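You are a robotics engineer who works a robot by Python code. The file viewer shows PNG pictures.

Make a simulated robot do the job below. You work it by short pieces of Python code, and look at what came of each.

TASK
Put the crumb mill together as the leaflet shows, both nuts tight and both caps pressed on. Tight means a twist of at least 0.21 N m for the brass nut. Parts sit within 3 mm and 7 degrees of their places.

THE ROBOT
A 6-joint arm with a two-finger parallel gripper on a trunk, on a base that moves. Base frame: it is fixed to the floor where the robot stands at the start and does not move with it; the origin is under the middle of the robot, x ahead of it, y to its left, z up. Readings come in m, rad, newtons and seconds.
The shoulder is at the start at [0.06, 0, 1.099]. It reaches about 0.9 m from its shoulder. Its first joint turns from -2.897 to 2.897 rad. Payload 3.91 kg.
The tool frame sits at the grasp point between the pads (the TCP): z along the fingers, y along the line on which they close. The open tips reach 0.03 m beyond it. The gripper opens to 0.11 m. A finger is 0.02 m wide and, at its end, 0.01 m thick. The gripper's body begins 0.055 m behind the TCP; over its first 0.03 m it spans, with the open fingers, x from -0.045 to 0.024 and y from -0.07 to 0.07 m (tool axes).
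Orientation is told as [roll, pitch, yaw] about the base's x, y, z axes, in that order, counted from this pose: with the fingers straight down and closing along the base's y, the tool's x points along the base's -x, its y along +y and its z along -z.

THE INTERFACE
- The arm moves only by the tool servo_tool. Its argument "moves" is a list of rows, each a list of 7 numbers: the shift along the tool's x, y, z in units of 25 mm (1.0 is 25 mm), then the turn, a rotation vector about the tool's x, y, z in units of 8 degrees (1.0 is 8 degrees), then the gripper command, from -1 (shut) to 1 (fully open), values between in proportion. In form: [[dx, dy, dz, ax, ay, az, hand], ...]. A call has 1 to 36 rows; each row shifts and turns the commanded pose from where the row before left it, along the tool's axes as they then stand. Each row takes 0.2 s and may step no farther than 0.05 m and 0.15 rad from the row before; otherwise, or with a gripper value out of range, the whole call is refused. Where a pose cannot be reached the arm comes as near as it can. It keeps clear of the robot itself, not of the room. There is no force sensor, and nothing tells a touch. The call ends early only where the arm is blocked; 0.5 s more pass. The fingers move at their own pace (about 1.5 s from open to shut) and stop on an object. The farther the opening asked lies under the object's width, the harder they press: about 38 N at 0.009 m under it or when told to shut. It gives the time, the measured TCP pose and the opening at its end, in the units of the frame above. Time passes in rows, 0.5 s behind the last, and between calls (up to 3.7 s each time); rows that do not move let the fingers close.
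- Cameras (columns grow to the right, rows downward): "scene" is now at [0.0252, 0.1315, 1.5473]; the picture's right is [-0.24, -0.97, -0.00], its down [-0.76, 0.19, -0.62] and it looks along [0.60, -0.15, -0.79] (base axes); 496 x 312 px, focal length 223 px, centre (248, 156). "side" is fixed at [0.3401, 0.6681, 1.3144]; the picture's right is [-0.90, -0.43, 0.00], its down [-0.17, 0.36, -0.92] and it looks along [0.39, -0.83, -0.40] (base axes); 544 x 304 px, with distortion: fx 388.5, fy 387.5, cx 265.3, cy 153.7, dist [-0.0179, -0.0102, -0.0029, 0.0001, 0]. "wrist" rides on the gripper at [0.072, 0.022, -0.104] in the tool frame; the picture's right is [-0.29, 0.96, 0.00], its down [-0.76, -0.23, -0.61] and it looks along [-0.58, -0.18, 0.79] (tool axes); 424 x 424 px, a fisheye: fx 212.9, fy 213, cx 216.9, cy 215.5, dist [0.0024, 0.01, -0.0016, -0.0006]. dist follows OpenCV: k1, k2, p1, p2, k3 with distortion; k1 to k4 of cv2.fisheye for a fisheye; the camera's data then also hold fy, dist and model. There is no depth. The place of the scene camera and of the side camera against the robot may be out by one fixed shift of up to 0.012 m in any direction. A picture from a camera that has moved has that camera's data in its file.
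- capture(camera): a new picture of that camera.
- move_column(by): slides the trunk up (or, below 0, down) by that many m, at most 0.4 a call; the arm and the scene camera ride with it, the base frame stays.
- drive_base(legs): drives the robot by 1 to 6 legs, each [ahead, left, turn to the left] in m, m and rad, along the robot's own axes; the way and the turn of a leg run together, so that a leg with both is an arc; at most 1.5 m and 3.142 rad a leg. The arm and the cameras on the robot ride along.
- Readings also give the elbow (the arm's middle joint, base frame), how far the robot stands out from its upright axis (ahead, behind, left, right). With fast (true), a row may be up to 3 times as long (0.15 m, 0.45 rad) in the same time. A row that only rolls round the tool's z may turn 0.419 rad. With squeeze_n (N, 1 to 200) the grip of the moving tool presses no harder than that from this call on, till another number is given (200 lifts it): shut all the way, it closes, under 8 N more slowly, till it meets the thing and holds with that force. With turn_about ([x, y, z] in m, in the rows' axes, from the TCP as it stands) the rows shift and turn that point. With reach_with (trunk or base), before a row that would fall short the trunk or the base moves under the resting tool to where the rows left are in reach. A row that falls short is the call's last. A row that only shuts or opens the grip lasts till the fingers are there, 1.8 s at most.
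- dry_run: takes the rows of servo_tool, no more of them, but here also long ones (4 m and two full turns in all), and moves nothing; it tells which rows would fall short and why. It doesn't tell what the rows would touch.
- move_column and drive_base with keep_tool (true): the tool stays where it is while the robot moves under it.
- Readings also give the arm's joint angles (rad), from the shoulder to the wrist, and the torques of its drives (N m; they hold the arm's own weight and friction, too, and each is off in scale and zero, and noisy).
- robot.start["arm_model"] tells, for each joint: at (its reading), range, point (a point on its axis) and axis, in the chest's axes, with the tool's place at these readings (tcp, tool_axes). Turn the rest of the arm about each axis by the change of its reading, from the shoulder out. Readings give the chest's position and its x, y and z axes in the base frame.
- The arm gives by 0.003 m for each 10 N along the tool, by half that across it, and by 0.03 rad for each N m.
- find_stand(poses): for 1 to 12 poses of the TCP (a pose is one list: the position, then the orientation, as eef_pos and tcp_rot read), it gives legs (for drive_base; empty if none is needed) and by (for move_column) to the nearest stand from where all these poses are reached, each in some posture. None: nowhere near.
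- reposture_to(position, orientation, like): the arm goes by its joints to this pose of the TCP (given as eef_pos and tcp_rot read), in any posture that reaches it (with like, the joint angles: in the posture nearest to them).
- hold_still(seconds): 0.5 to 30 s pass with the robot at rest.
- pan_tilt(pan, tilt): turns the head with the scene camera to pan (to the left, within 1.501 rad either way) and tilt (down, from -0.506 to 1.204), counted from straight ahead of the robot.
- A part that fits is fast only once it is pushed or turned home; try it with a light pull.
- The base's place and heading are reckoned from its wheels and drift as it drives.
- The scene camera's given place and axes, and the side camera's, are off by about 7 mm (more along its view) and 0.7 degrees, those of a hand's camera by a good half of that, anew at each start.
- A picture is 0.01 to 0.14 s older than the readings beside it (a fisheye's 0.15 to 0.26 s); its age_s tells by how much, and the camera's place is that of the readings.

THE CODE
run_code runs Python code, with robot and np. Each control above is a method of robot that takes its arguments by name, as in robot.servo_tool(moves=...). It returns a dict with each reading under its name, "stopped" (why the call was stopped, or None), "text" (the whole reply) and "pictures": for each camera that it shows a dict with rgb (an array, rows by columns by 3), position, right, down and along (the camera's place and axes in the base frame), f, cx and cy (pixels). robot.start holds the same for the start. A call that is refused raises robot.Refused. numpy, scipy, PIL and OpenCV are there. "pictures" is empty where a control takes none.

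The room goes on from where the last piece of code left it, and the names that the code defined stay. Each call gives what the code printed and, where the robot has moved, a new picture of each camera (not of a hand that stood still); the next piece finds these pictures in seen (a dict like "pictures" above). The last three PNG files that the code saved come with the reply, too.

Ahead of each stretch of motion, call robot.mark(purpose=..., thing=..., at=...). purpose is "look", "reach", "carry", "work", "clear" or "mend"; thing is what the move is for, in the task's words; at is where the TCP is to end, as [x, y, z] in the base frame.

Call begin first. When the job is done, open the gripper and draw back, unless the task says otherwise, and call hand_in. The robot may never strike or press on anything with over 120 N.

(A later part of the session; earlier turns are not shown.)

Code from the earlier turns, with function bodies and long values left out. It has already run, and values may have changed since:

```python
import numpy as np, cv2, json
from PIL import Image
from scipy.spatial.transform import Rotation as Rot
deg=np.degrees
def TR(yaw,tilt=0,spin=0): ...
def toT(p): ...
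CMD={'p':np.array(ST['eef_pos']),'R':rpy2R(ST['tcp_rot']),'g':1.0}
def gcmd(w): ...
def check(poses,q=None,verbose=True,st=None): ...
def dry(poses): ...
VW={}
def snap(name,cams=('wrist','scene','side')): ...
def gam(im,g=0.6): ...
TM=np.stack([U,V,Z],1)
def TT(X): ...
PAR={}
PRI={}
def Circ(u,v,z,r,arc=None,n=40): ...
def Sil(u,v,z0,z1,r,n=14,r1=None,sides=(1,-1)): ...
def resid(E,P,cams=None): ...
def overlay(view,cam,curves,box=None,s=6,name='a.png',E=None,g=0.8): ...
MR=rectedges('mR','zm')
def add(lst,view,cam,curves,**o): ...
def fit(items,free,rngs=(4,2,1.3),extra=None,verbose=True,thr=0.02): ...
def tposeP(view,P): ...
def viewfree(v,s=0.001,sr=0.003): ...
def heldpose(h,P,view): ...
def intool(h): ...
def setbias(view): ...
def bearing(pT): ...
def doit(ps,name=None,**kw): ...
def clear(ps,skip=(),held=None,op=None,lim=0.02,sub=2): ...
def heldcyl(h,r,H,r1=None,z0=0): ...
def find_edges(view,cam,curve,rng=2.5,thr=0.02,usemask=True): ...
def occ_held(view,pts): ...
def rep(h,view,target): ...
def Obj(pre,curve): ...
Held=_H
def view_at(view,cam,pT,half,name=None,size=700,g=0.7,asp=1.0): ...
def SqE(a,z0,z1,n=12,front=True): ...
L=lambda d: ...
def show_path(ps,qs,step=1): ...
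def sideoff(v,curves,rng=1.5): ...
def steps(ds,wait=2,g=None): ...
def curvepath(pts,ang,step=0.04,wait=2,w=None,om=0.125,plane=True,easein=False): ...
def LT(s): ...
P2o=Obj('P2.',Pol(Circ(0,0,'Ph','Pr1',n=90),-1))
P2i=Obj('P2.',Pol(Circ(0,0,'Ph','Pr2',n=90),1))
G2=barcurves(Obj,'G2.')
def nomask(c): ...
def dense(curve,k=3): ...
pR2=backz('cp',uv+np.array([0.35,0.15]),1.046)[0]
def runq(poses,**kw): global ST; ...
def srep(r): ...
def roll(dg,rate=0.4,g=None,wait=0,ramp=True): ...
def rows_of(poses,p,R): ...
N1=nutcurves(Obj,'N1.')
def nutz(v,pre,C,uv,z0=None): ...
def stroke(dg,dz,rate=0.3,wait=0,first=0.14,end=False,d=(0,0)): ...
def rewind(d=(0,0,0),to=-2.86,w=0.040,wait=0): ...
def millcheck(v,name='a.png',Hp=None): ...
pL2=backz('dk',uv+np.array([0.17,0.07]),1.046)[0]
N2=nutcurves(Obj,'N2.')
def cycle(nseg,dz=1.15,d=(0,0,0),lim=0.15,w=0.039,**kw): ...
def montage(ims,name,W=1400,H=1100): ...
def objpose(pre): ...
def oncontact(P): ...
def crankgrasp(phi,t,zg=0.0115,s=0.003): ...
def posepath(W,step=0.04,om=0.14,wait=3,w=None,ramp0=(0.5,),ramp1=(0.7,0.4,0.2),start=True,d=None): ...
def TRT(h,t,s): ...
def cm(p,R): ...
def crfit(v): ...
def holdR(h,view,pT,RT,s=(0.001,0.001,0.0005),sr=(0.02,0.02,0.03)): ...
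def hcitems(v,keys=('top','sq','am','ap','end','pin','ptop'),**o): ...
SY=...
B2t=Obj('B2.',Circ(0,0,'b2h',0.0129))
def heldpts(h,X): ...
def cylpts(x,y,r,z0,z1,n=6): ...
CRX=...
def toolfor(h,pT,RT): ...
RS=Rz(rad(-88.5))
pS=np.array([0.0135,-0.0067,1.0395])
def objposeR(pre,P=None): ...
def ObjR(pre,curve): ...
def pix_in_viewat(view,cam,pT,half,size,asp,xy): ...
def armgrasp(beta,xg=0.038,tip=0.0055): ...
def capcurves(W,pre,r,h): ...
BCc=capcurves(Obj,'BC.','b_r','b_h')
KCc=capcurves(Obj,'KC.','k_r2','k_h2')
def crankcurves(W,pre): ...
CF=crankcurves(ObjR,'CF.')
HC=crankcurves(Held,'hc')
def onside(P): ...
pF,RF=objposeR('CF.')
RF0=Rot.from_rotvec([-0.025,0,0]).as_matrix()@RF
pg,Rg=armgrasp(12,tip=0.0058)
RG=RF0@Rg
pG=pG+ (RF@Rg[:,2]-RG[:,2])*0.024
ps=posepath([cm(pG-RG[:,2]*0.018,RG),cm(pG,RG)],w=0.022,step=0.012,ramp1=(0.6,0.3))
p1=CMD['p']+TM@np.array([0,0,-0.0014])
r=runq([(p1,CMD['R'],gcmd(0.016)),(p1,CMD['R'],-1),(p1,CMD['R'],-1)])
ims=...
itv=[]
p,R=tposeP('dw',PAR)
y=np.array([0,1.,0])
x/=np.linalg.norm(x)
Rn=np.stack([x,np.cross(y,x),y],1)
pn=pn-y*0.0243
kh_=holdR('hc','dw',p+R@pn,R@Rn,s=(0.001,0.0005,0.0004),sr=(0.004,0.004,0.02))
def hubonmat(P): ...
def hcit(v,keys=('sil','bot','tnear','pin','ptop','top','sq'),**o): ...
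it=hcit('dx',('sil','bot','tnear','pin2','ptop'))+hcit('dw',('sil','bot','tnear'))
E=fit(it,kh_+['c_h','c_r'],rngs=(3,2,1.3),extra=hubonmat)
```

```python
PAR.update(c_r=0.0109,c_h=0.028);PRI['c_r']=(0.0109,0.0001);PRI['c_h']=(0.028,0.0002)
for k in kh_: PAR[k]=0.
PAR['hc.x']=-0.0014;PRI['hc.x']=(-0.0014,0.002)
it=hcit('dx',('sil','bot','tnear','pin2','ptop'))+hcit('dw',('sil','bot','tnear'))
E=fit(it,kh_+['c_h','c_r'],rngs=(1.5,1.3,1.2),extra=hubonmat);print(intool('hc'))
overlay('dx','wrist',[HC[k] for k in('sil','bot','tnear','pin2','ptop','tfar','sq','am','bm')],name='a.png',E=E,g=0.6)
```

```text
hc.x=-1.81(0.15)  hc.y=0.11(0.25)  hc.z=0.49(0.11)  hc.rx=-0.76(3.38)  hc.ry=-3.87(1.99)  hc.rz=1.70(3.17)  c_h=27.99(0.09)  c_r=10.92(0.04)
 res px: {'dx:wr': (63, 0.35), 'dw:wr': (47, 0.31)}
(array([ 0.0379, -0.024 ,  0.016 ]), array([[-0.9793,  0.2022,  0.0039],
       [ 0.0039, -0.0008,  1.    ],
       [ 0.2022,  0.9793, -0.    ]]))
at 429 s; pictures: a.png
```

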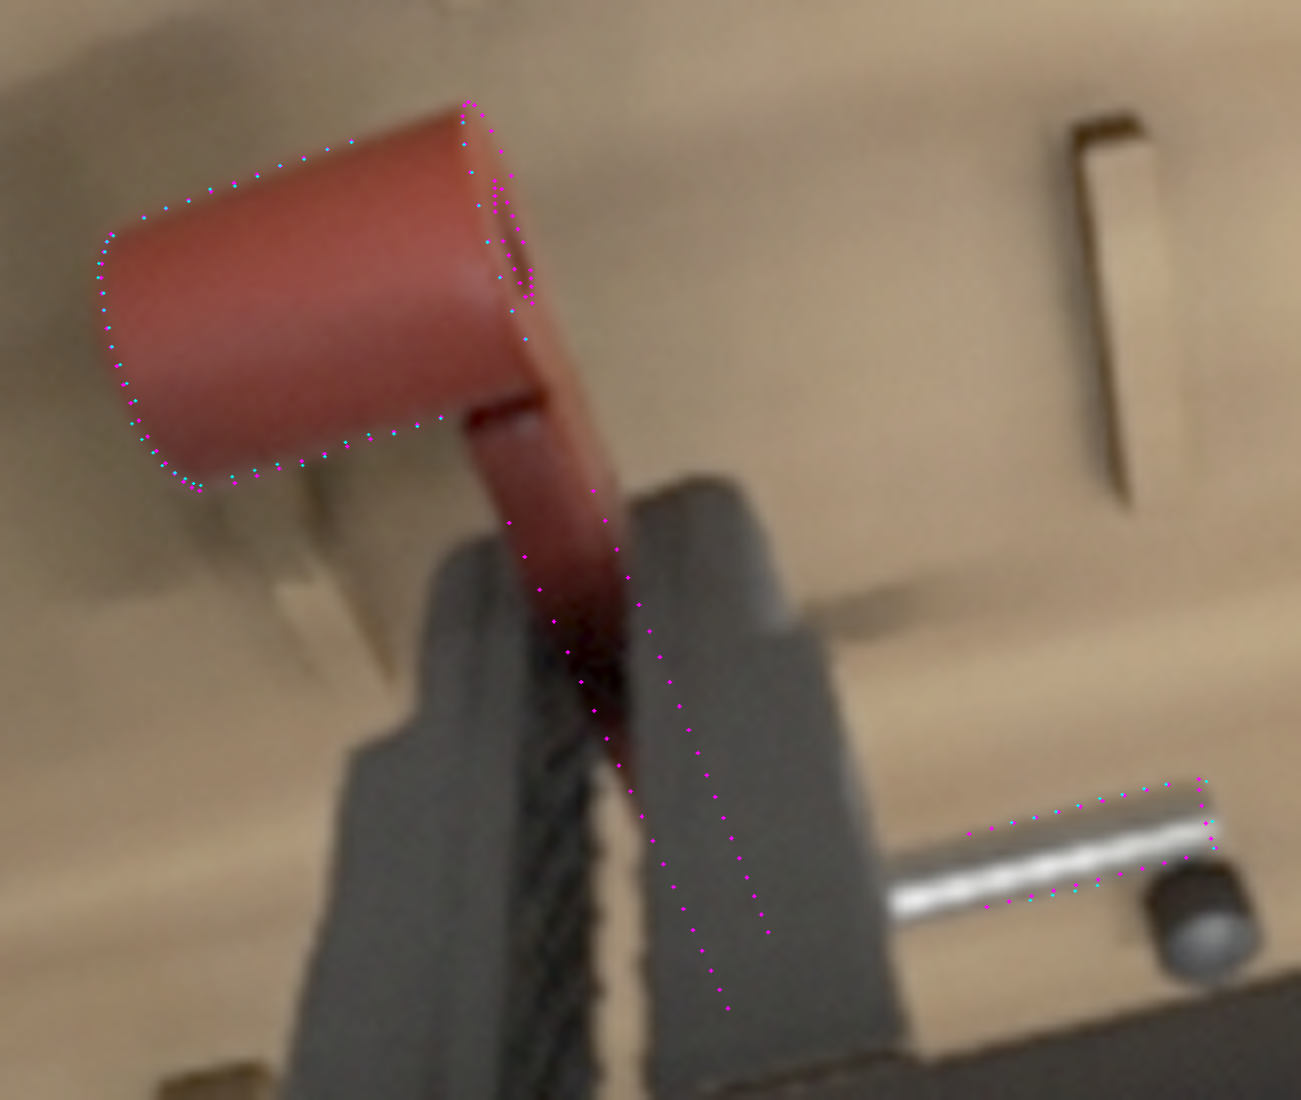

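```python
HCp=heldpts('hc',CRX)
pH,RH=toolfor('hc',pS+[0,0,0.0355+0.014],RS);pH=pH-np.array([0.0005,-0.0008,0.0])
c0=toT(CMD['p'])
def hts(R,pT):
    z=R[:,2];h=deg(np.arctan2(z[1],z[0]));t=deg(np.arccos(np.clip(-z[2],-1,1)));Rs=TR(h,t,0).T@R;return [h-bearing(pT)-0.05,t,-deg(np.arctan2(Rs[1,0],Rs[0,0]))]
a0=hts(TM.T@CMD['R'],c0);a1=hts(RH,pH);print(a0,a1,pH)
pts=[c0,[0.105,-0.315,0.985],[0.06,-0.235,1.075],[0.02,-0.145,1.128],[-0.004,-0.075,1.128],pH]
ang=[a0,[8,20,-6],[0,42,-35],[0,66,-66],[0,84,-85],a1]
ps=curvepath(pts,ang,step=0.04,wait=0,om=0.135);qs=check(ps);show_path(ps,qs,1);clear(ps,held=HCp,op=0.007,lim=0.04);dry(ps)
```

```text
[np.float64(28.847911197784004), np.float64(10.475183285553864), np.float64(4.8359248323914015)] [np.float64(0.41176740268959905), np.float64(89.99812853851094), np.float64(-90.22571823683067)] [-0.0094 -0.0405  1.1129]
rows 20 worst ik err 0.0000 q end [ 0.19  0.49  0.    2.26 -0.01 -1.18  1.58] min [ 0.19  0.32  0.    0.58 -0.01 -1.18 -0.58] max [0.61 1.25 0.   2.26 0.1  1.14 1.58] max dq 0.19
0 [ 0.1221 -0.34    0.9265] head -7.6 tilt 11.4 bear -33.6 [ 0.61  1.25  0.    0.58  0.1   1.14 -0.58] 0
1 [ 0.1184 -0.335   0.9414] head -13.0 tilt 13.3 bear -33.5 [ 0.61  1.18  0.    0.67  0.1   1.07 -0.45] 0
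2 [ 0.1142 -0.329   0.9566] head -18.1 tilt 15.4 bear -33.2 [ 0.6   1.12  0.    0.77  0.09  1.   -0.31] 0
3 [ 0.1092 -0.3215  0.9729] head -22.5 tilt 17.9 bear -32.9 [ 0.59  1.04  0.    0.86  0.08  0.93 -0.18] 0
4 [ 0.1023 -0.3107  0.9922] head -25.4 tilt 21.3 bear -32.5 [ 0.58  0.96  0.    0.98  0.07  0.83 -0.04] 0
5 [ 0.0942 -0.2974  1.0115] head -27.2 tilt 25.2 bear -31.9 [0.57 0.87 0.   1.11 0.06 0.73 0.09] 0
6 [ 0.0855 -0.2826  1.0297] head -28.4 tilt 29.3 bear -31.1 [0.55 0.78 0.   1.22 0.05 0.62 0.23] 0
7 [ 0.0765 -0.2664  1.0469] head -29.1 tilt 33.6 bear -30.3 [0.53 0.7  0.   1.34 0.03 0.51 0.37] 0
8 [ 0.0672 -0.249   1.0633] head -29.0 tilt 38.2 bear -29.3 [0.51 0.62 0.   1.45 0.01 0.4  0.51] 0
9 [ 0.0578 -0.2305  1.0786] head -28.1 tilt 43.2 bear -28.1 [0.49 0.55 0.   1.56 0.   0.28 0.64] 0
10 [ 0.0488 -0.212   1.0941] head -26.9 tilt 48.2 bear -26.9 [0.47 0.48 0.   1.66 0.   0.16 0.75] 0
11 [ 0.0403 -0.1935  1.1086] head -25.5 tilt 53.2 bear -25.6 [0.44 0.42 0.   1.75 0.01 0.05 0.86] 0
12 [ 0.0321 -0.1747  1.1201] head -24.1 tilt 58.2 bear -24.1 [ 0.42  0.36  0.    1.83 -0.01 -0.07  0.99] 0
13 [ 0.0241 -0.1553  1.127 ] head -22.5 tilt 63.3 bear -22.5 [ 0.39  0.33  0.    1.92 -0.   -0.21  1.1 ] 0
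14 [ 0.0163 -0.1355  1.128 ] head -20.7 tilt 68.5 bear -20.8 [ 0.36  0.32  0.    2.01 -0.   -0.38  1.2 ] 0
15 [ 0.0087 -0.116   1.128 ] head -18.9 tilt 73.9 bear -19.0 [ 0.33  0.32  0.    2.08  0.   -0.56  1.31] 0
16 [ 0.0015 -0.0956  1.128 ] head -16.9 tilt 79.3 bear -16.9 [ 0.29  0.34  0.    2.15  0.   -0.74  1.4 ] 0
17 [-0.0047 -0.0717  1.1278] head -14.3 tilt 84.7 bear -14.3 [ 0.25  0.38  0.    2.21  0.   -0.93  1.49] 0
18 [-0.0081 -0.0518  1.1197] head -11.7 tilt 88.3 bear -12.0 [ 0.21  0.44  0.    2.25 -0.01 -1.09  1.55] 0
19 [-0.0094 -0.0405  1.1129] head -10.2 tilt 90.0 bear -10.6 [ 0.19  0.49  0.    2.26 -0.01 -1.18  1.58] 0
 clear mm: {'held-shaft': (16.4, 19), 'held-rest2': (23.7, 0), 'fing-shaft': (29.3, 19), 'fing-rest2': (38.5, 0)}
every row is in reach
at 429 s; pictures: scene, wrist, side
```

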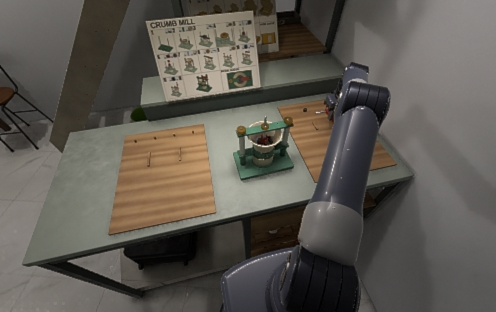

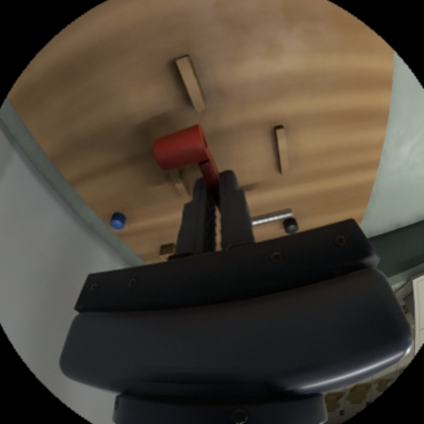

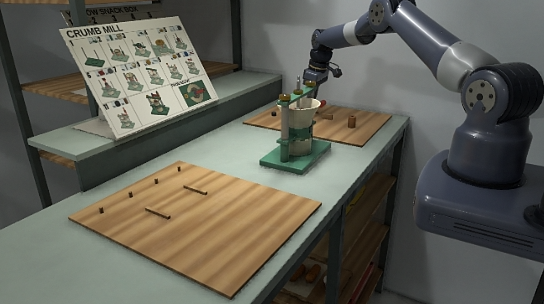

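```python
ps=curvepath(pts,ang,step=0.035,wait=0,om=0.115);last=ps[-1];prev=ps[-2]
mid=(prev[0]*0.3+last[0]*0.7,Rot.from_rotvec(0.7*Rot.from_matrix(last[1]@prev[1].T).as_rotvec()).as_matrix()@prev[1],-1)
ps=ps[:-1]+[mid]+[last]*4
doit(ps,'dy')
Image.fromarray(cv2.resize(gam(VW['dy']['wrist']['rgb'],0.7),None,fx=2.5,fy=2.5,interpolation=cv2.INTER_CUBIC)).save('b.png')
overlay('dy','wrist',[HC[k] for k in('sil','bot','tnear','pin2')]+[P2o,P2i,B2t,N1['top'],N2['top'],G2['sidept'],G2['sidemt']]+L(SY),name='a.png')
view_at('dy','side',pS+[0,-0.02,0.04],0.06,'c.png',size=600,asp=1.6)
```

```text
t 435.3 open 0.0069 stopped None q [0.188, 0.483, 0.0, 2.258, -0.017, -1.173, 1.578] tau [2.21, -10.32, 0.09, -3.62, -0.38, -1.49, 0.28]
 err(T) mm [-1.4  0.7  1.3] rot deg [-0.24 -0.01  0.16] T [-0.0108 -0.0399  1.1142]
at 435 s; pictures: scene, wrist, side, b.png, a.png, c.png
```

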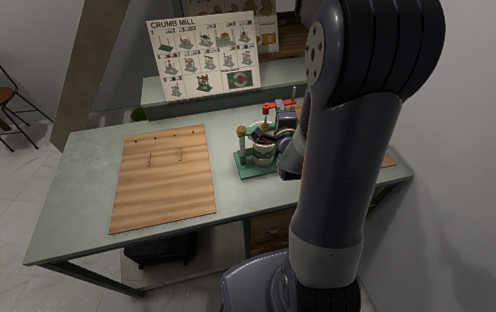

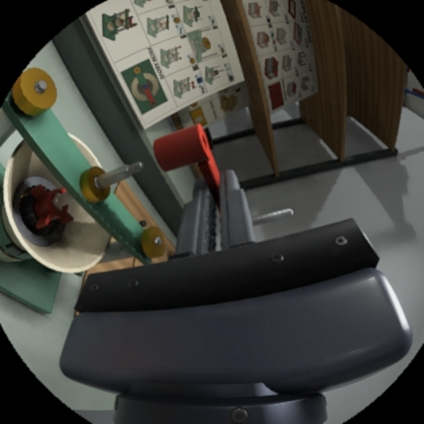

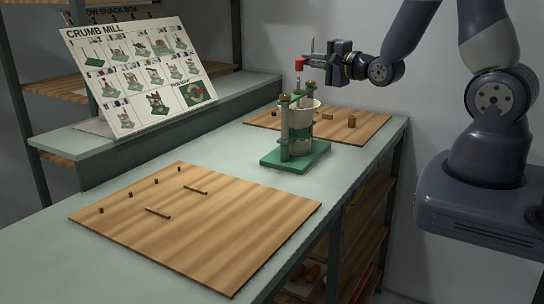

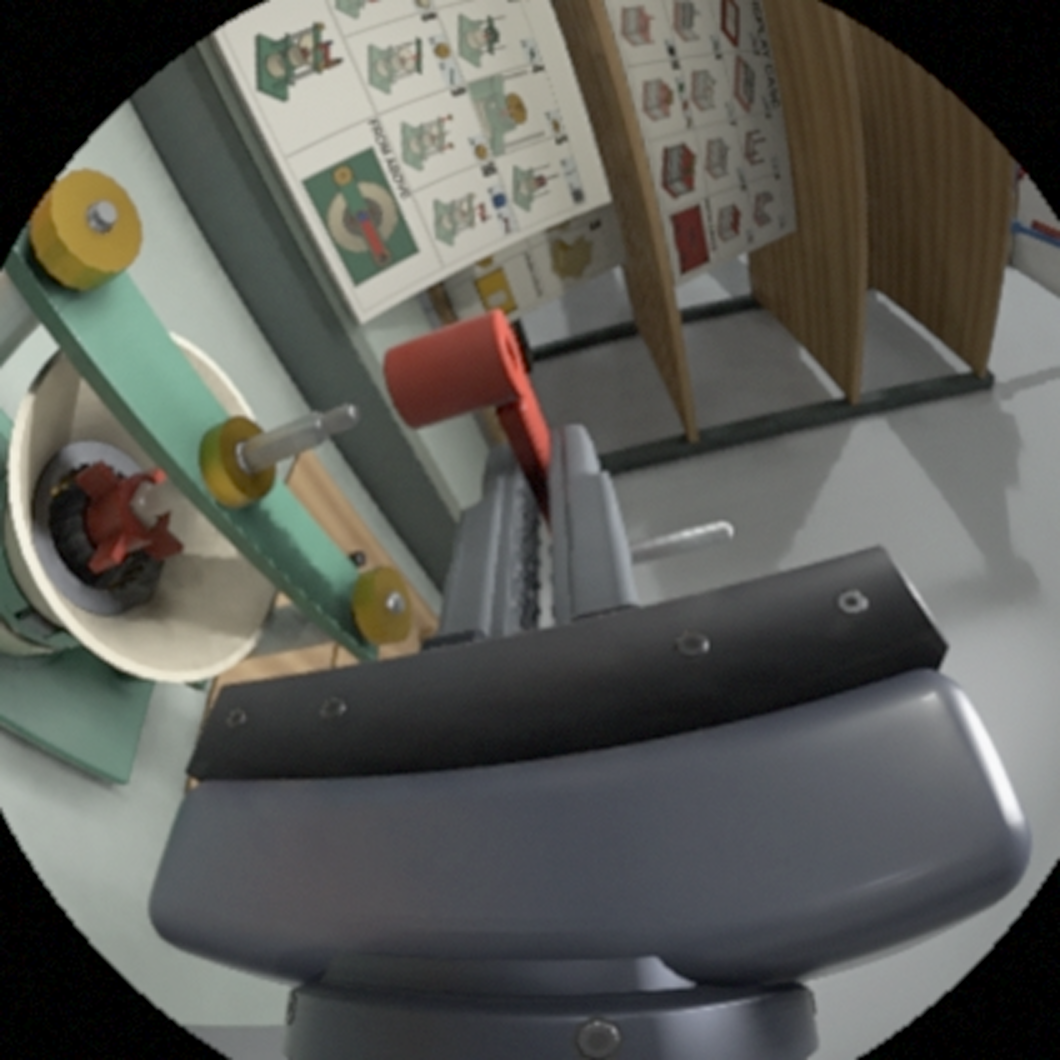

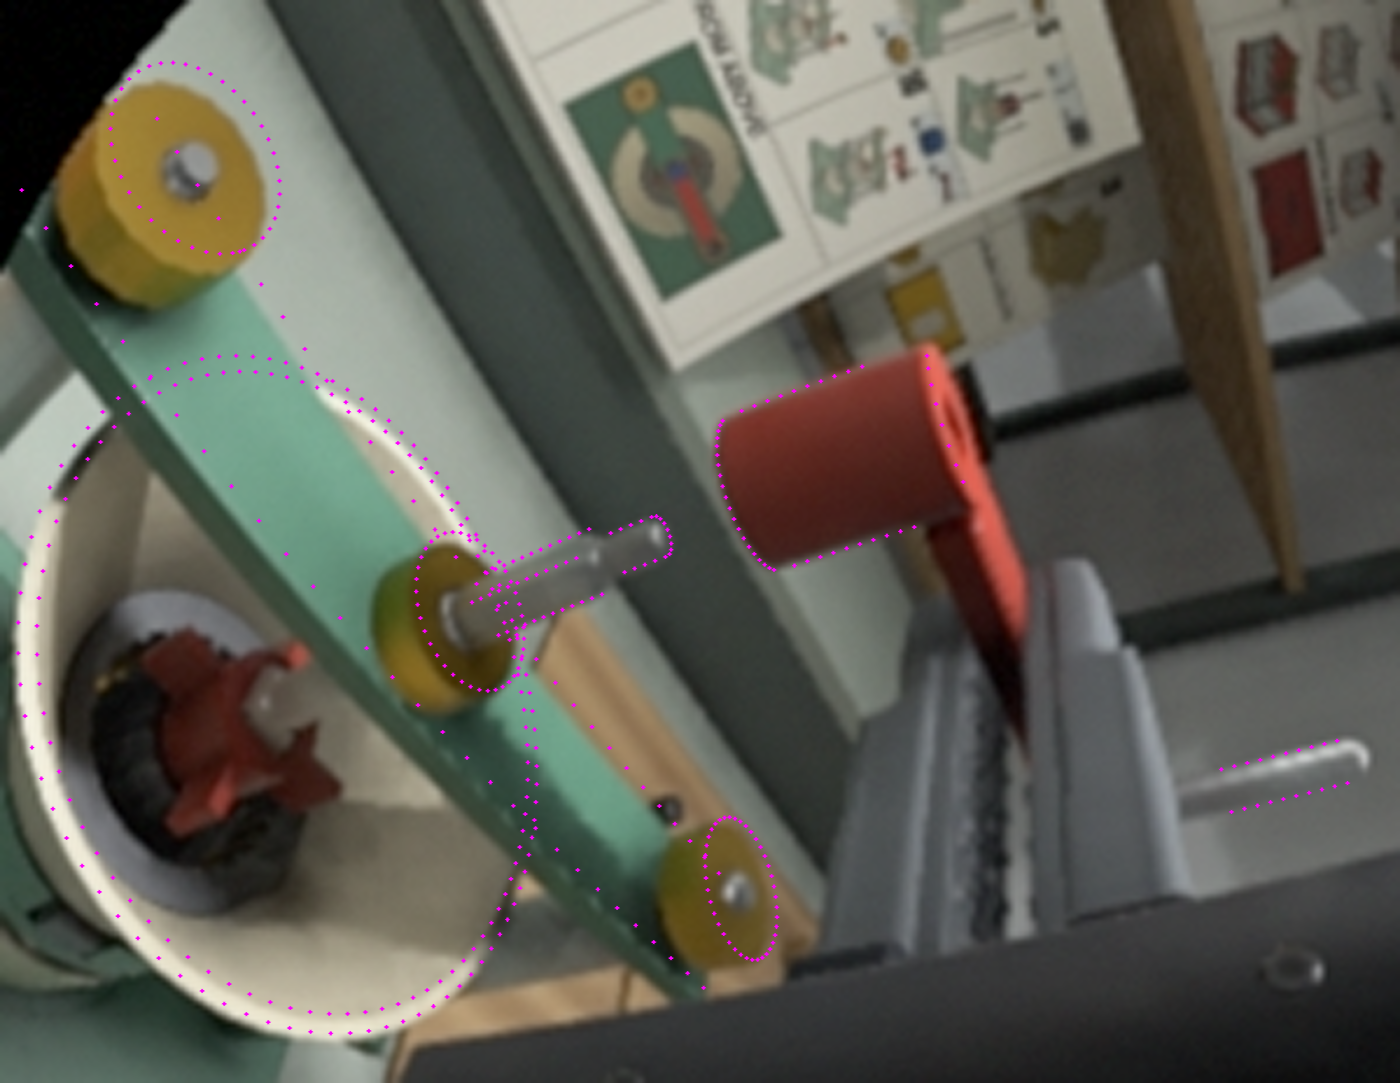

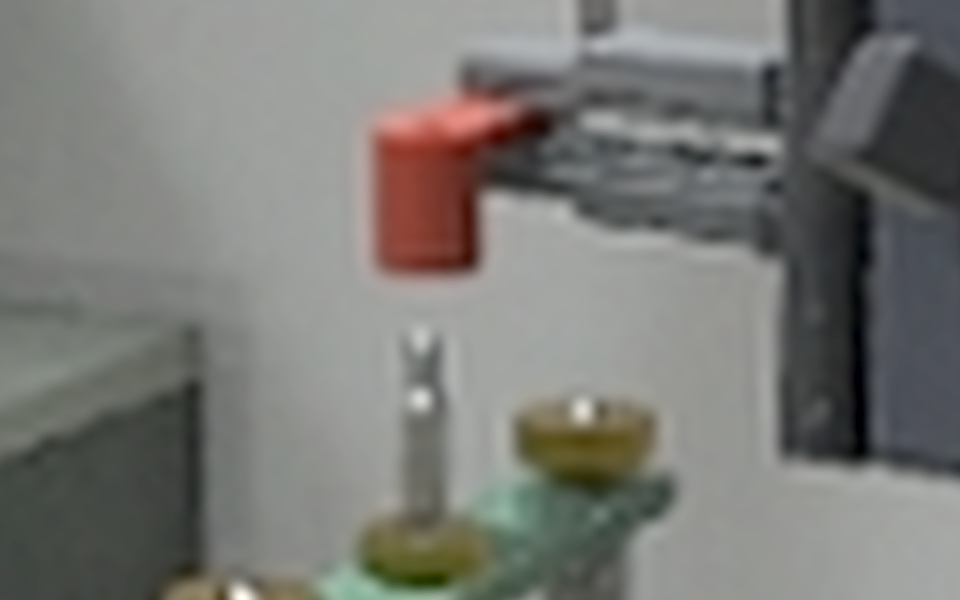

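```python
PAR['N2.z']=1.029;PAR['N1.z']=1.029
for pre,pp in(('N1.',pR2),('N2.',pL2)): PAR[pre+'u'],PAR[pre+'v']=pp[0],pp[1]
def ckfit(v,target,init=None,rn=(5,3,2,1.3),show=True):
    VW[v].pop('occ_wrist',None);kv=viewfree(v,0.003,0.004)
    if init is not None:
        for k,x in zip(kv,init): PAR[k]=x
    occ_held(v,heldcyl('hc',0.011,0.028));it=[];add(it,v,'wrist',[N1['top'],N2['top'],B2t],thr=0.015);E=fit(it,kv,rngs=rn[:2],verbose=False)
    add(it,v,'wrist',[dense(G2[k],2) for k in('sidemt','sidept')],thr=0.012);add(it,v,'wrist',[Circ('P2.u','P2.v',1.0025,0.06)][:0]+[P2o],thr=0.03)
    add(it,v,'wrist',L(SY),thr=0.012,w=1.5)
    E=fit(it,kv,rngs=rn[2:]);setbias(v);rep('hc',v,target)
    print(' res',[(len(r),round(float(np.median(r)),2),round(float(np.std(r)),2)) for r in resid(E,PAR) if len(r)])
    E2=[dict(find_edges(v,'wrist',HC[k],1.5,0.012),w=1) for k in('sil','bot','tnear','pin2')];print(' held res',[np.round([np.median(r[:len(r)//2]),np.median(r[len(r)//2:])],2) for r in resid(E2,PAR) if len(r)>3])
    if show: overlay(v,'wrist',[HC[k] for k in('sil','bot','tnear','pin2')]+[P2o,B2t,N1['top'],N2['top'],G2['sidept'],G2['sidemt']]+L(SY),name='a.png',E=E+E2)
    return E
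pT_=pS+[0,0,0.0355]
E=ckfit('dy',pT_,init=[0,0.001,0.001,0,0,0])
sideoff('dy',dict(hub=HC['sil'],sq=Obj('Y.',SqE('xb',0.003,0.023,n=8,front=False)),bush=Obj('B2.',Sil(0,0,0.01,0.016,0.0129,3)),nR=N1['sil'],nL=N2['sil']))
```

```text
dy.du=0.26(0.21)  dy.dv=0.17(0.13)  dy.dz=2.43(0.10)  dy.ru=5.78(1.28)  dy.rv=1.63(1.77)  dy.rz=5.04(1.62)
 res px: {'dy:wr': (289, 0.38)}
 bias dy [-0.53  1.22  3.75] [ 0.09 -0.03  0.5 ]
hc - place mm [-1.32  2.25 17.82] axis [-0.0005 -0.0016  1.    ] yaw -88.0
 res [(13, 0.32, 0.45), (30, -0.29, 0.23), (39, -0.01, 0.48), (57, 0.11, 0.49), (53, 0.38, 0.45), (46, -0.13, 0.33), (35, 0.03, 0.25), (9, 0.05, 0.33), (7, 0.07, 0.44)]
 held res [array([0.02, 0.17]), array([-0.49, -0.35]), array([-0.61, -0.65]), array([ 0.02, -0.78])]
hub [array([-0.71, -0.73, -0.76, -0.75, -0.64, -0.55, -0.54, -0.45,   nan, -0.36]), array([-0.59, -0.61, -0.62, -0.64, -0.65, -0.67, -0.68, -0.69, -0.71, -0.72])]
sq [array([-0.93, -0.89, -0.82, -0.78, -0.76, -0.73, -0.81, -0.96]), array([-0.77, -0.75, -0.81, -0.76, -0.67, -0.68, -0.79,  1.32])]
bush [array([-0.46, -0.72,  0.  ]), array([-0.94, -0.91, -0.3 ])]
nR [array([-1.  , -0.34, -0.26, -0.26]), array([-0.56, -0.7 , -0.75, -0.76])]
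nL [array([-0.33, -0.34, -0.37, -0.4 ]), array([ 1.2 , -0.69, -0.69, -0.64])]
at 435 s; pictures: a.png
```

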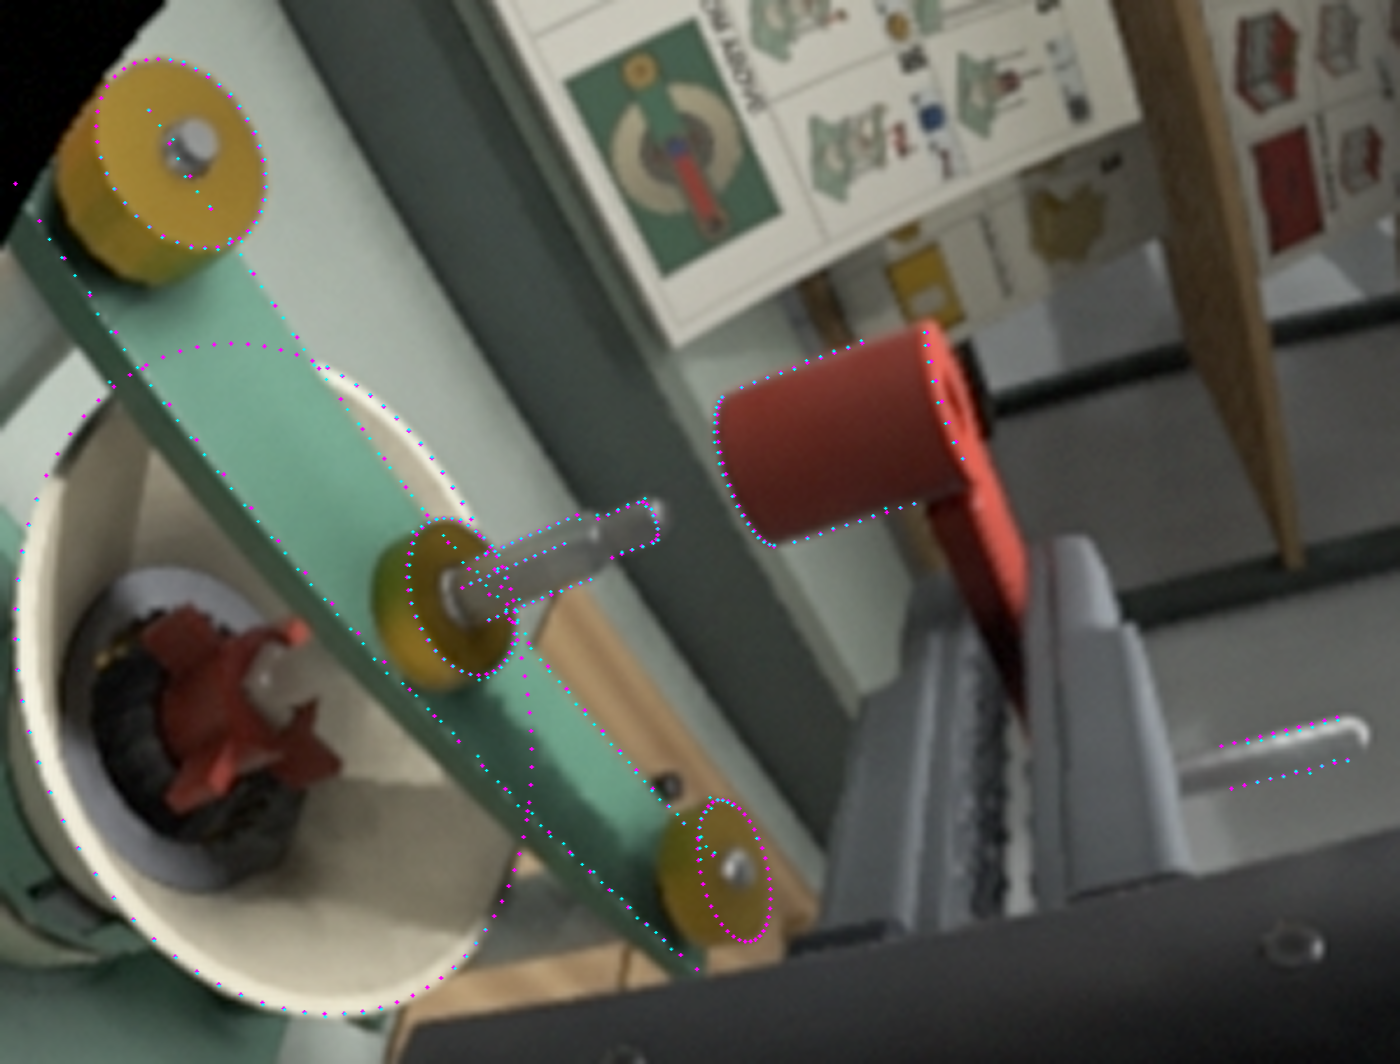

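```python
doit(steps([(0.5,-0.6,-4),(1.1,-1.3,-10),(1.1,-1.3,-13.3),(1.1,-1.3,-14.6)],wait=3),'dz')
E=ckfit('dz',pT_,init=[0,0,0.001,0,0,0])
sideoff('dz',dict(hub=HC['sil'],sq=Obj('Y.',SqE('xb',0.003,0.023,n=8,front=False))))
view_at('dz','wrist',pS+[0,0,0.035],0.035,'b.png',size=800)
```

```text
t 436.8 open 0.0069 stopped None q [0.199, 0.545, 0.0, 2.253, -0.03, -1.229, 1.581] tau [2.0, -11.65, 0.17, -3.14, -0.31, -1.34, 0.23]
 err(T) mm [ 0.1 -0.6  0.7] rot deg [-0.24 -0.01  0.16] T [-0.0083 -0.0424  1.099 ]
dz.du=0.28(0.19)  dz.dv=-0.02(0.12)  dz.dz=1.65(0.13)  dz.ru=-0.01(1.31)  dz.rv=-1.73(2.05)  dz.rz=-0.85(1.89)
 res px: {'dz:wr': (258, 0.39)}
 bias dz [-0.13 -0.92  3.17] [-0.17 -0.17  0.15]
hc - place mm [ 0.45 -1.43  2.54] axis [-0.003   0.0029  1.    ] yaw -88.35
 res [(6, -0.16, 0.56), (28, -0.27, 0.25), (36, -0.13, 0.39), (52, 0.14, 0.52), (53, 0.48, 0.52), (42, -0.22, 0.37), (35, 0.04, 0.19), (6, 0.22, 0.56)]
 held res [array([0.07, 0.02]), array([-0.26, -0.34]), array([-0.6 , -0.66]), array([ 0.05, -0.8 ])]
hub [array([-0.75, -0.75, -0.77, -0.79, -0.87, -0.95, -1.  , -1.01,   nan, -0.52]), array([-0.53, -0.55, -0.57, -0.59, -0.6 , -0.61, -0.62, -0.62, -0.64, -0.65])]
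sq [array([-0.91, -0.89, -0.85, -0.76, -0.8 , -0.72, -0.78, -0.96]), array([-0.72, -0.71, -0.76, -0.74, -0.69, -0.71, -0.78,  1.31])]
at 437 s; pictures: scene, wrist, side, a.png, b.png
```

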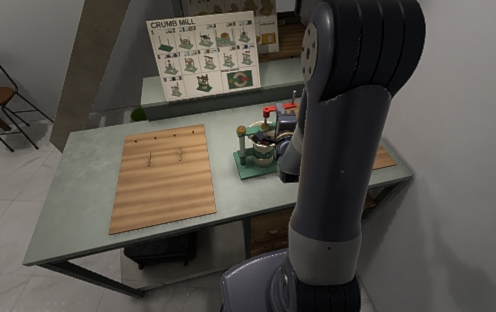

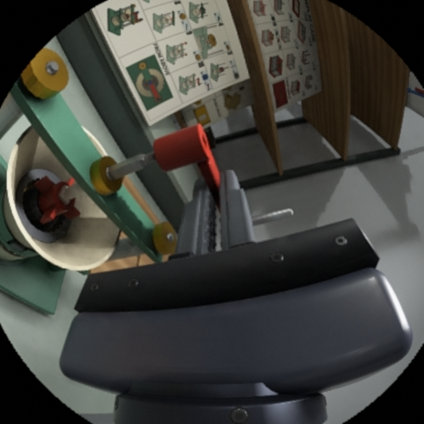

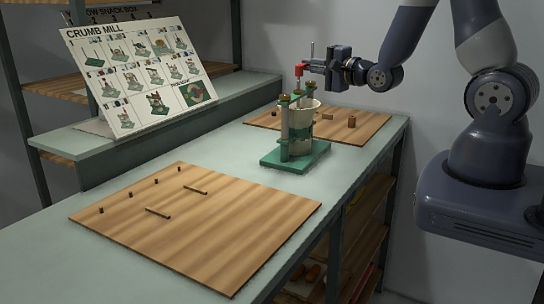

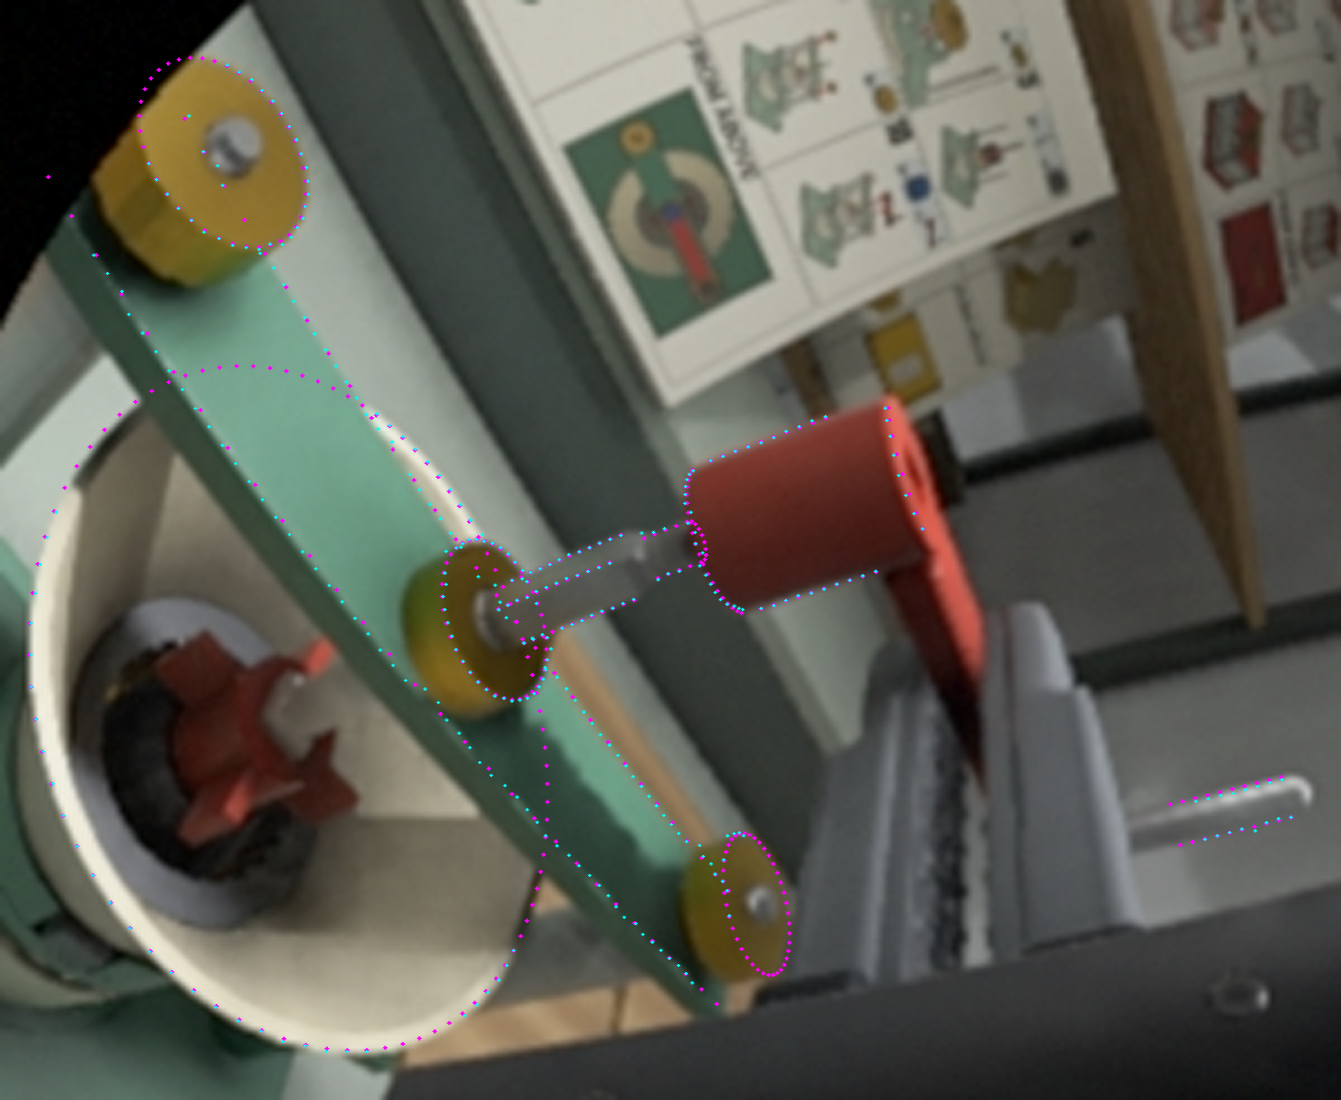

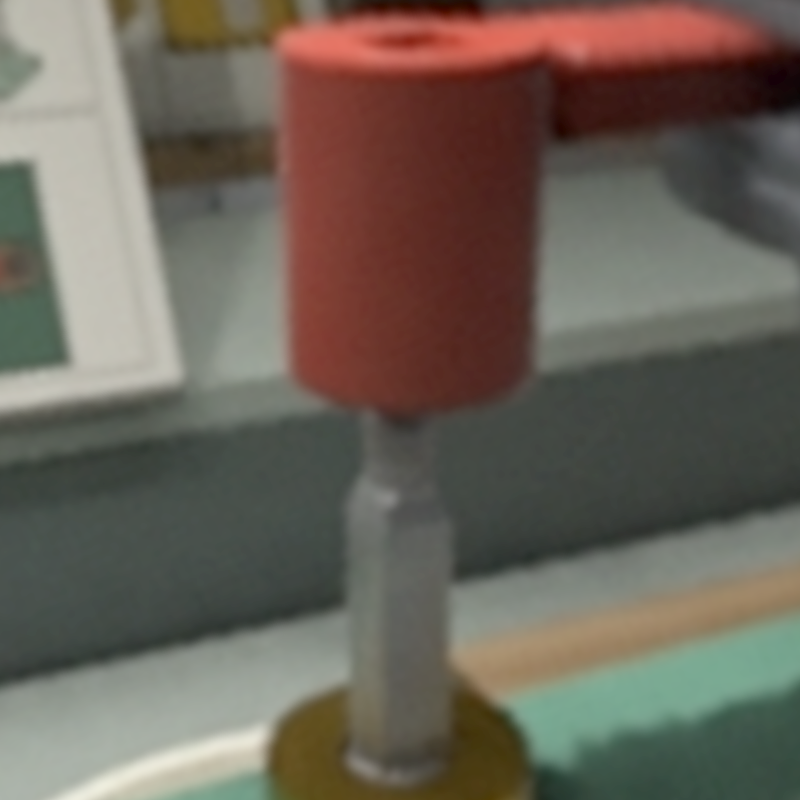

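```python
b2=np.array([2.05,-11.6,0.15,-3.2,-0.33,-1.40,0.25])
def srep2(r,b=None): 
    b=b2 if b is None else b
    print(r['time'],'open',r['opening'],'cmd',(toT(CMD['p'])*1000).round(1),'read',(toT(r['eef_pos'])*1000).round(1),'dtau',(np.array(r['joint torques'])-b).round(2))
r=runq(steps([(-0.3,0.5,-0.4),(-0.3,0.5,-1.2),(-0.3,0.5,-3.0),(-0.3,0.5,-5.0)],wait=0));srep2(r)
if abs(r['joint torques'][5]-b2[5])<0.5: r=runq(steps([(0,0,-2.5),(0,0,-4.5)],wait=3));srep2(r)
else: r=runq(steps([(0,0,0)],wait=1));srep2(r)
snap('ea');E=ckfit('ea',pT_,init=[0,0,0.001,0,0,0])
view_at('ea','wrist',pS+[0,0,0.03],0.035,'b.png',size=800)
```

```text
437.9 open 0.0069 cmd [  -8.6  -41.3 1093.3] read [  -8.1  -41.7 1094.5] dtau [ 0.23  0.04 -0.01  0.15 -0.06 -0.01  0.03]
439.0 open 0.0069 cmd [  -8.6  -41.3 1088.8] read [  -7.8  -42.9 1089.1] dtau [-0.21 -0.27  0.08  0.59  0.   -0.01 -0.01]
ea.du=-0.20(0.21)  ea.dv=-0.35(0.15)  ea.dz=2.09(0.15)  ea.ru=0.45(1.77)  ea.rv=0.23(2.15)  ea.rz=1.72(2.65)
 res px: {'ea:wr': (239, 0.43)}
 bias ea [ 0.38 -0.26  2.79] [-0.19 -0.12  0.18]
hc - place mm [ 0.62 -0.27 -7.38] axis [-0.002   0.0033  1.    ] yaw -88.32
 res [(30, -0.17, 0.28), (36, -0.04, 0.33), (49, 0.27, 0.55), (50, 0.62, 0.41), (41, -0.1, 0.44), (33, 0.14, 0.32)]
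 held res [array([-0.02,  0.06]), array([0.28, 0.49]), array([-0.7 , -0.62]), array([ 0.08, -0.8 ])]
at 439 s; pictures: scene, wrist, side, a.png, b.png
```

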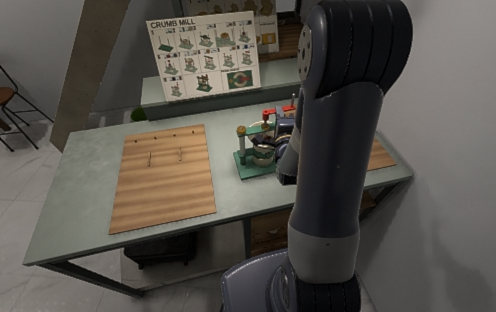

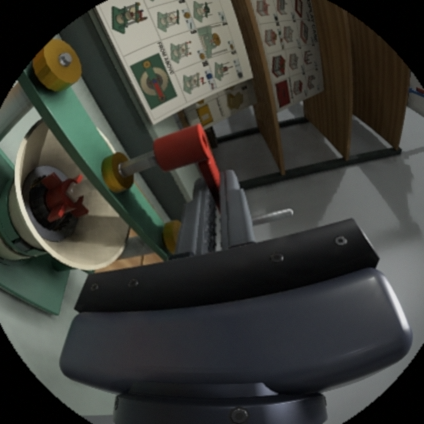

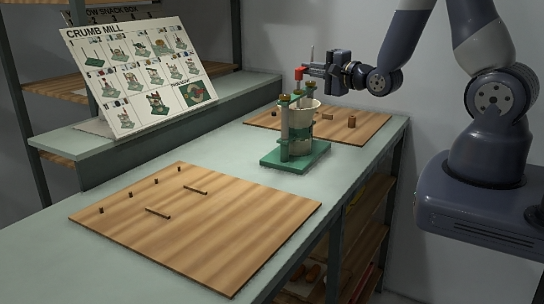

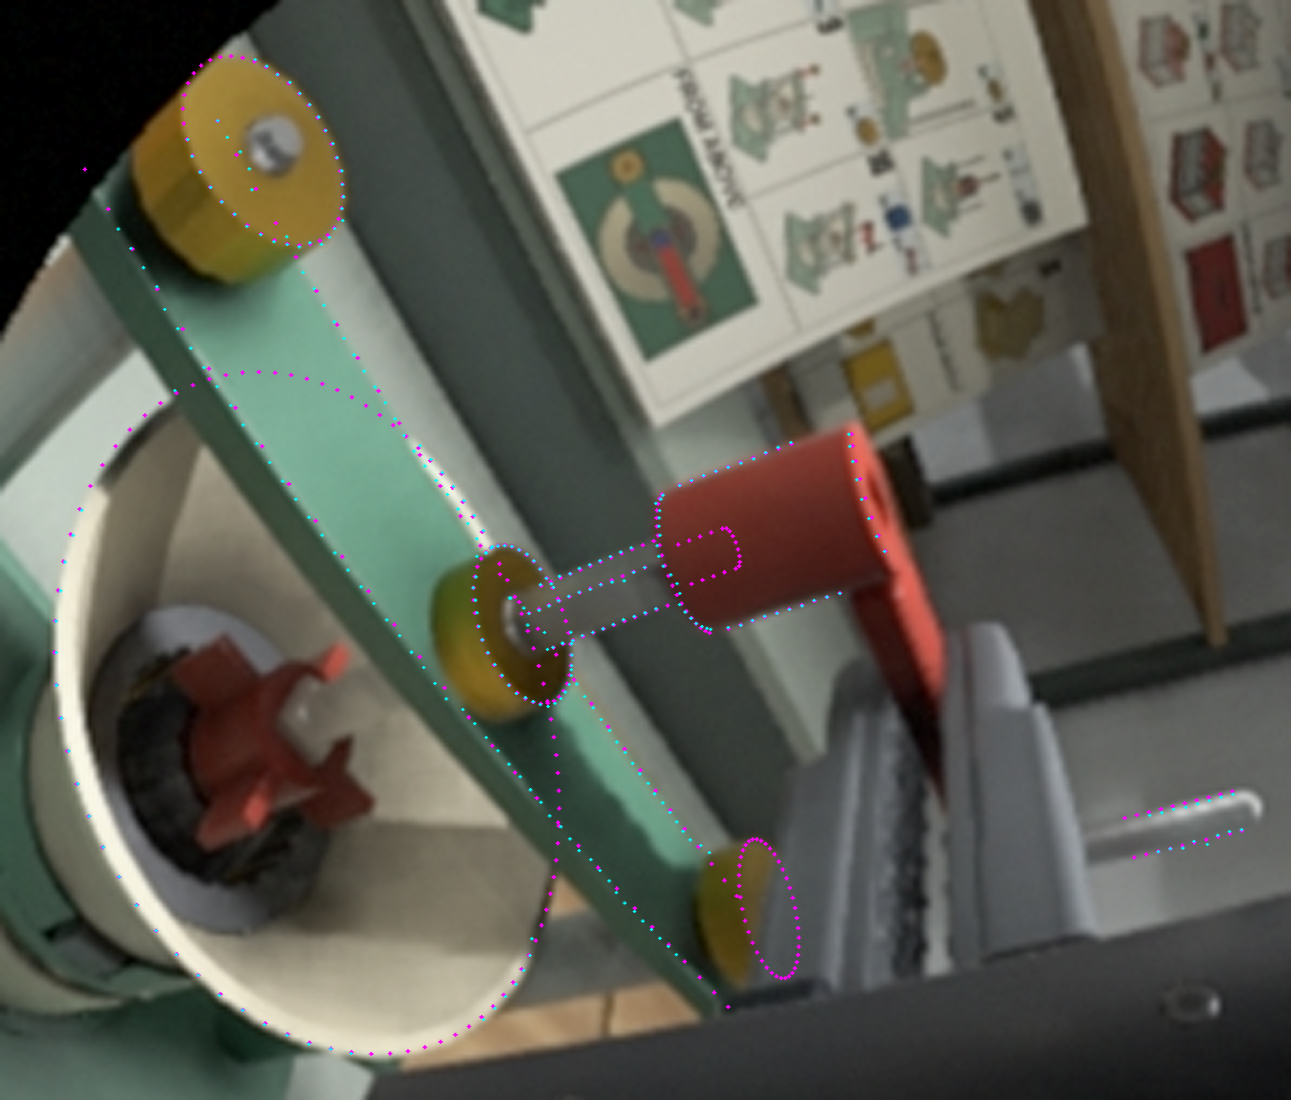

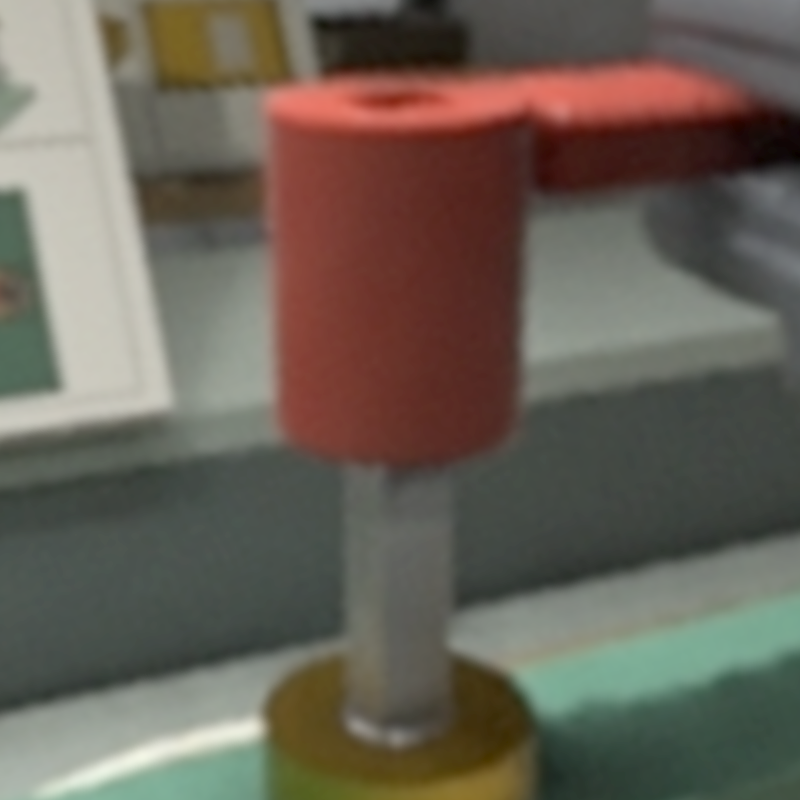

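```python
r=runq(steps([(-0.4,0.05,-1.2),(-0.4,0.05,-3.2),(-0.4,0.05,-5.5)],wait=0));srep2(r)
ok=abs(r['joint torques'][5]-b2[5])<0.4
if ok:
    r=runq(steps([(0,0,-3),(0,0,-7),(0,0,-10)],wait=0));srep2(r);ok=abs(r['joint torques'][5]-b2[5])<0.5
if ok:
    r=runq(steps([(0,0,-4),(0,0,-8),(0,0,-10.5),(0,0,-11.6)],wait=3));srep2(r)
else: r=runq(steps([(0,0,0)],wait=1));srep2(r)
snap('eb');E=ckfit('eb',pS,init=[0,0,0.001,0,0,0])
view_at('eb','wrist',pS+[0,0,0.015],0.035,'b.png',size=800)
```

```text
439.9 open 0.0069 cmd [  -9.   -41.3 1083.3] read [  -8.8  -41.6 1085.7] dtau [-0.44 -0.2  -0.03  1.12 -0.09 -0.06 -0.04]
440.8 open 0.0069 cmd [  -9.   -41.3 1073.3] read [  -9.3  -42.2 1074.2] dtau [-0.03 -0.75 -0.13  1.61 -0.23  0.04 -0.05]
442.3 open 0.0069 cmd [  -9.   -41.3 1061.7] read [  -8.4  -40.8 1063.9] dtau [-0.3  -1.46  0.13  1.31 -0.03  0.02 -0.01]
eb.du=-0.74(0.15)  eb.dv=-0.46(0.12)  eb.dz=2.64(0.09)  eb.ru=1.35(1.39)  eb.rv=-7.94(2.04)  eb.rz=1.26(2.97)
 res px: {'eb:wr': (160, 0.35)}
 bias eb [0.57 0.47 3.01] [-0.13 -0.45  0.25]
hc - place mm [0.5  0.57 1.41] axis [-0.0079  0.0022  1.    ] yaw -88.25
 res [(31, -0.2, 0.36), (19, -0.04, 0.22), (30, 0.11, 0.37), (40, 0.83, 0.58), (33, 0.02, 0.46), (2, 0.65, 0.01), (5, 0.1, 0.81)]
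 held res [array([-0.05, -0.06]), array([ 0.25, -0.61]), array([-0.65, -0.71]), array([-0.01, -0.87])]
at 442 s; pictures: scene, wrist, side, a.png, b.png
```

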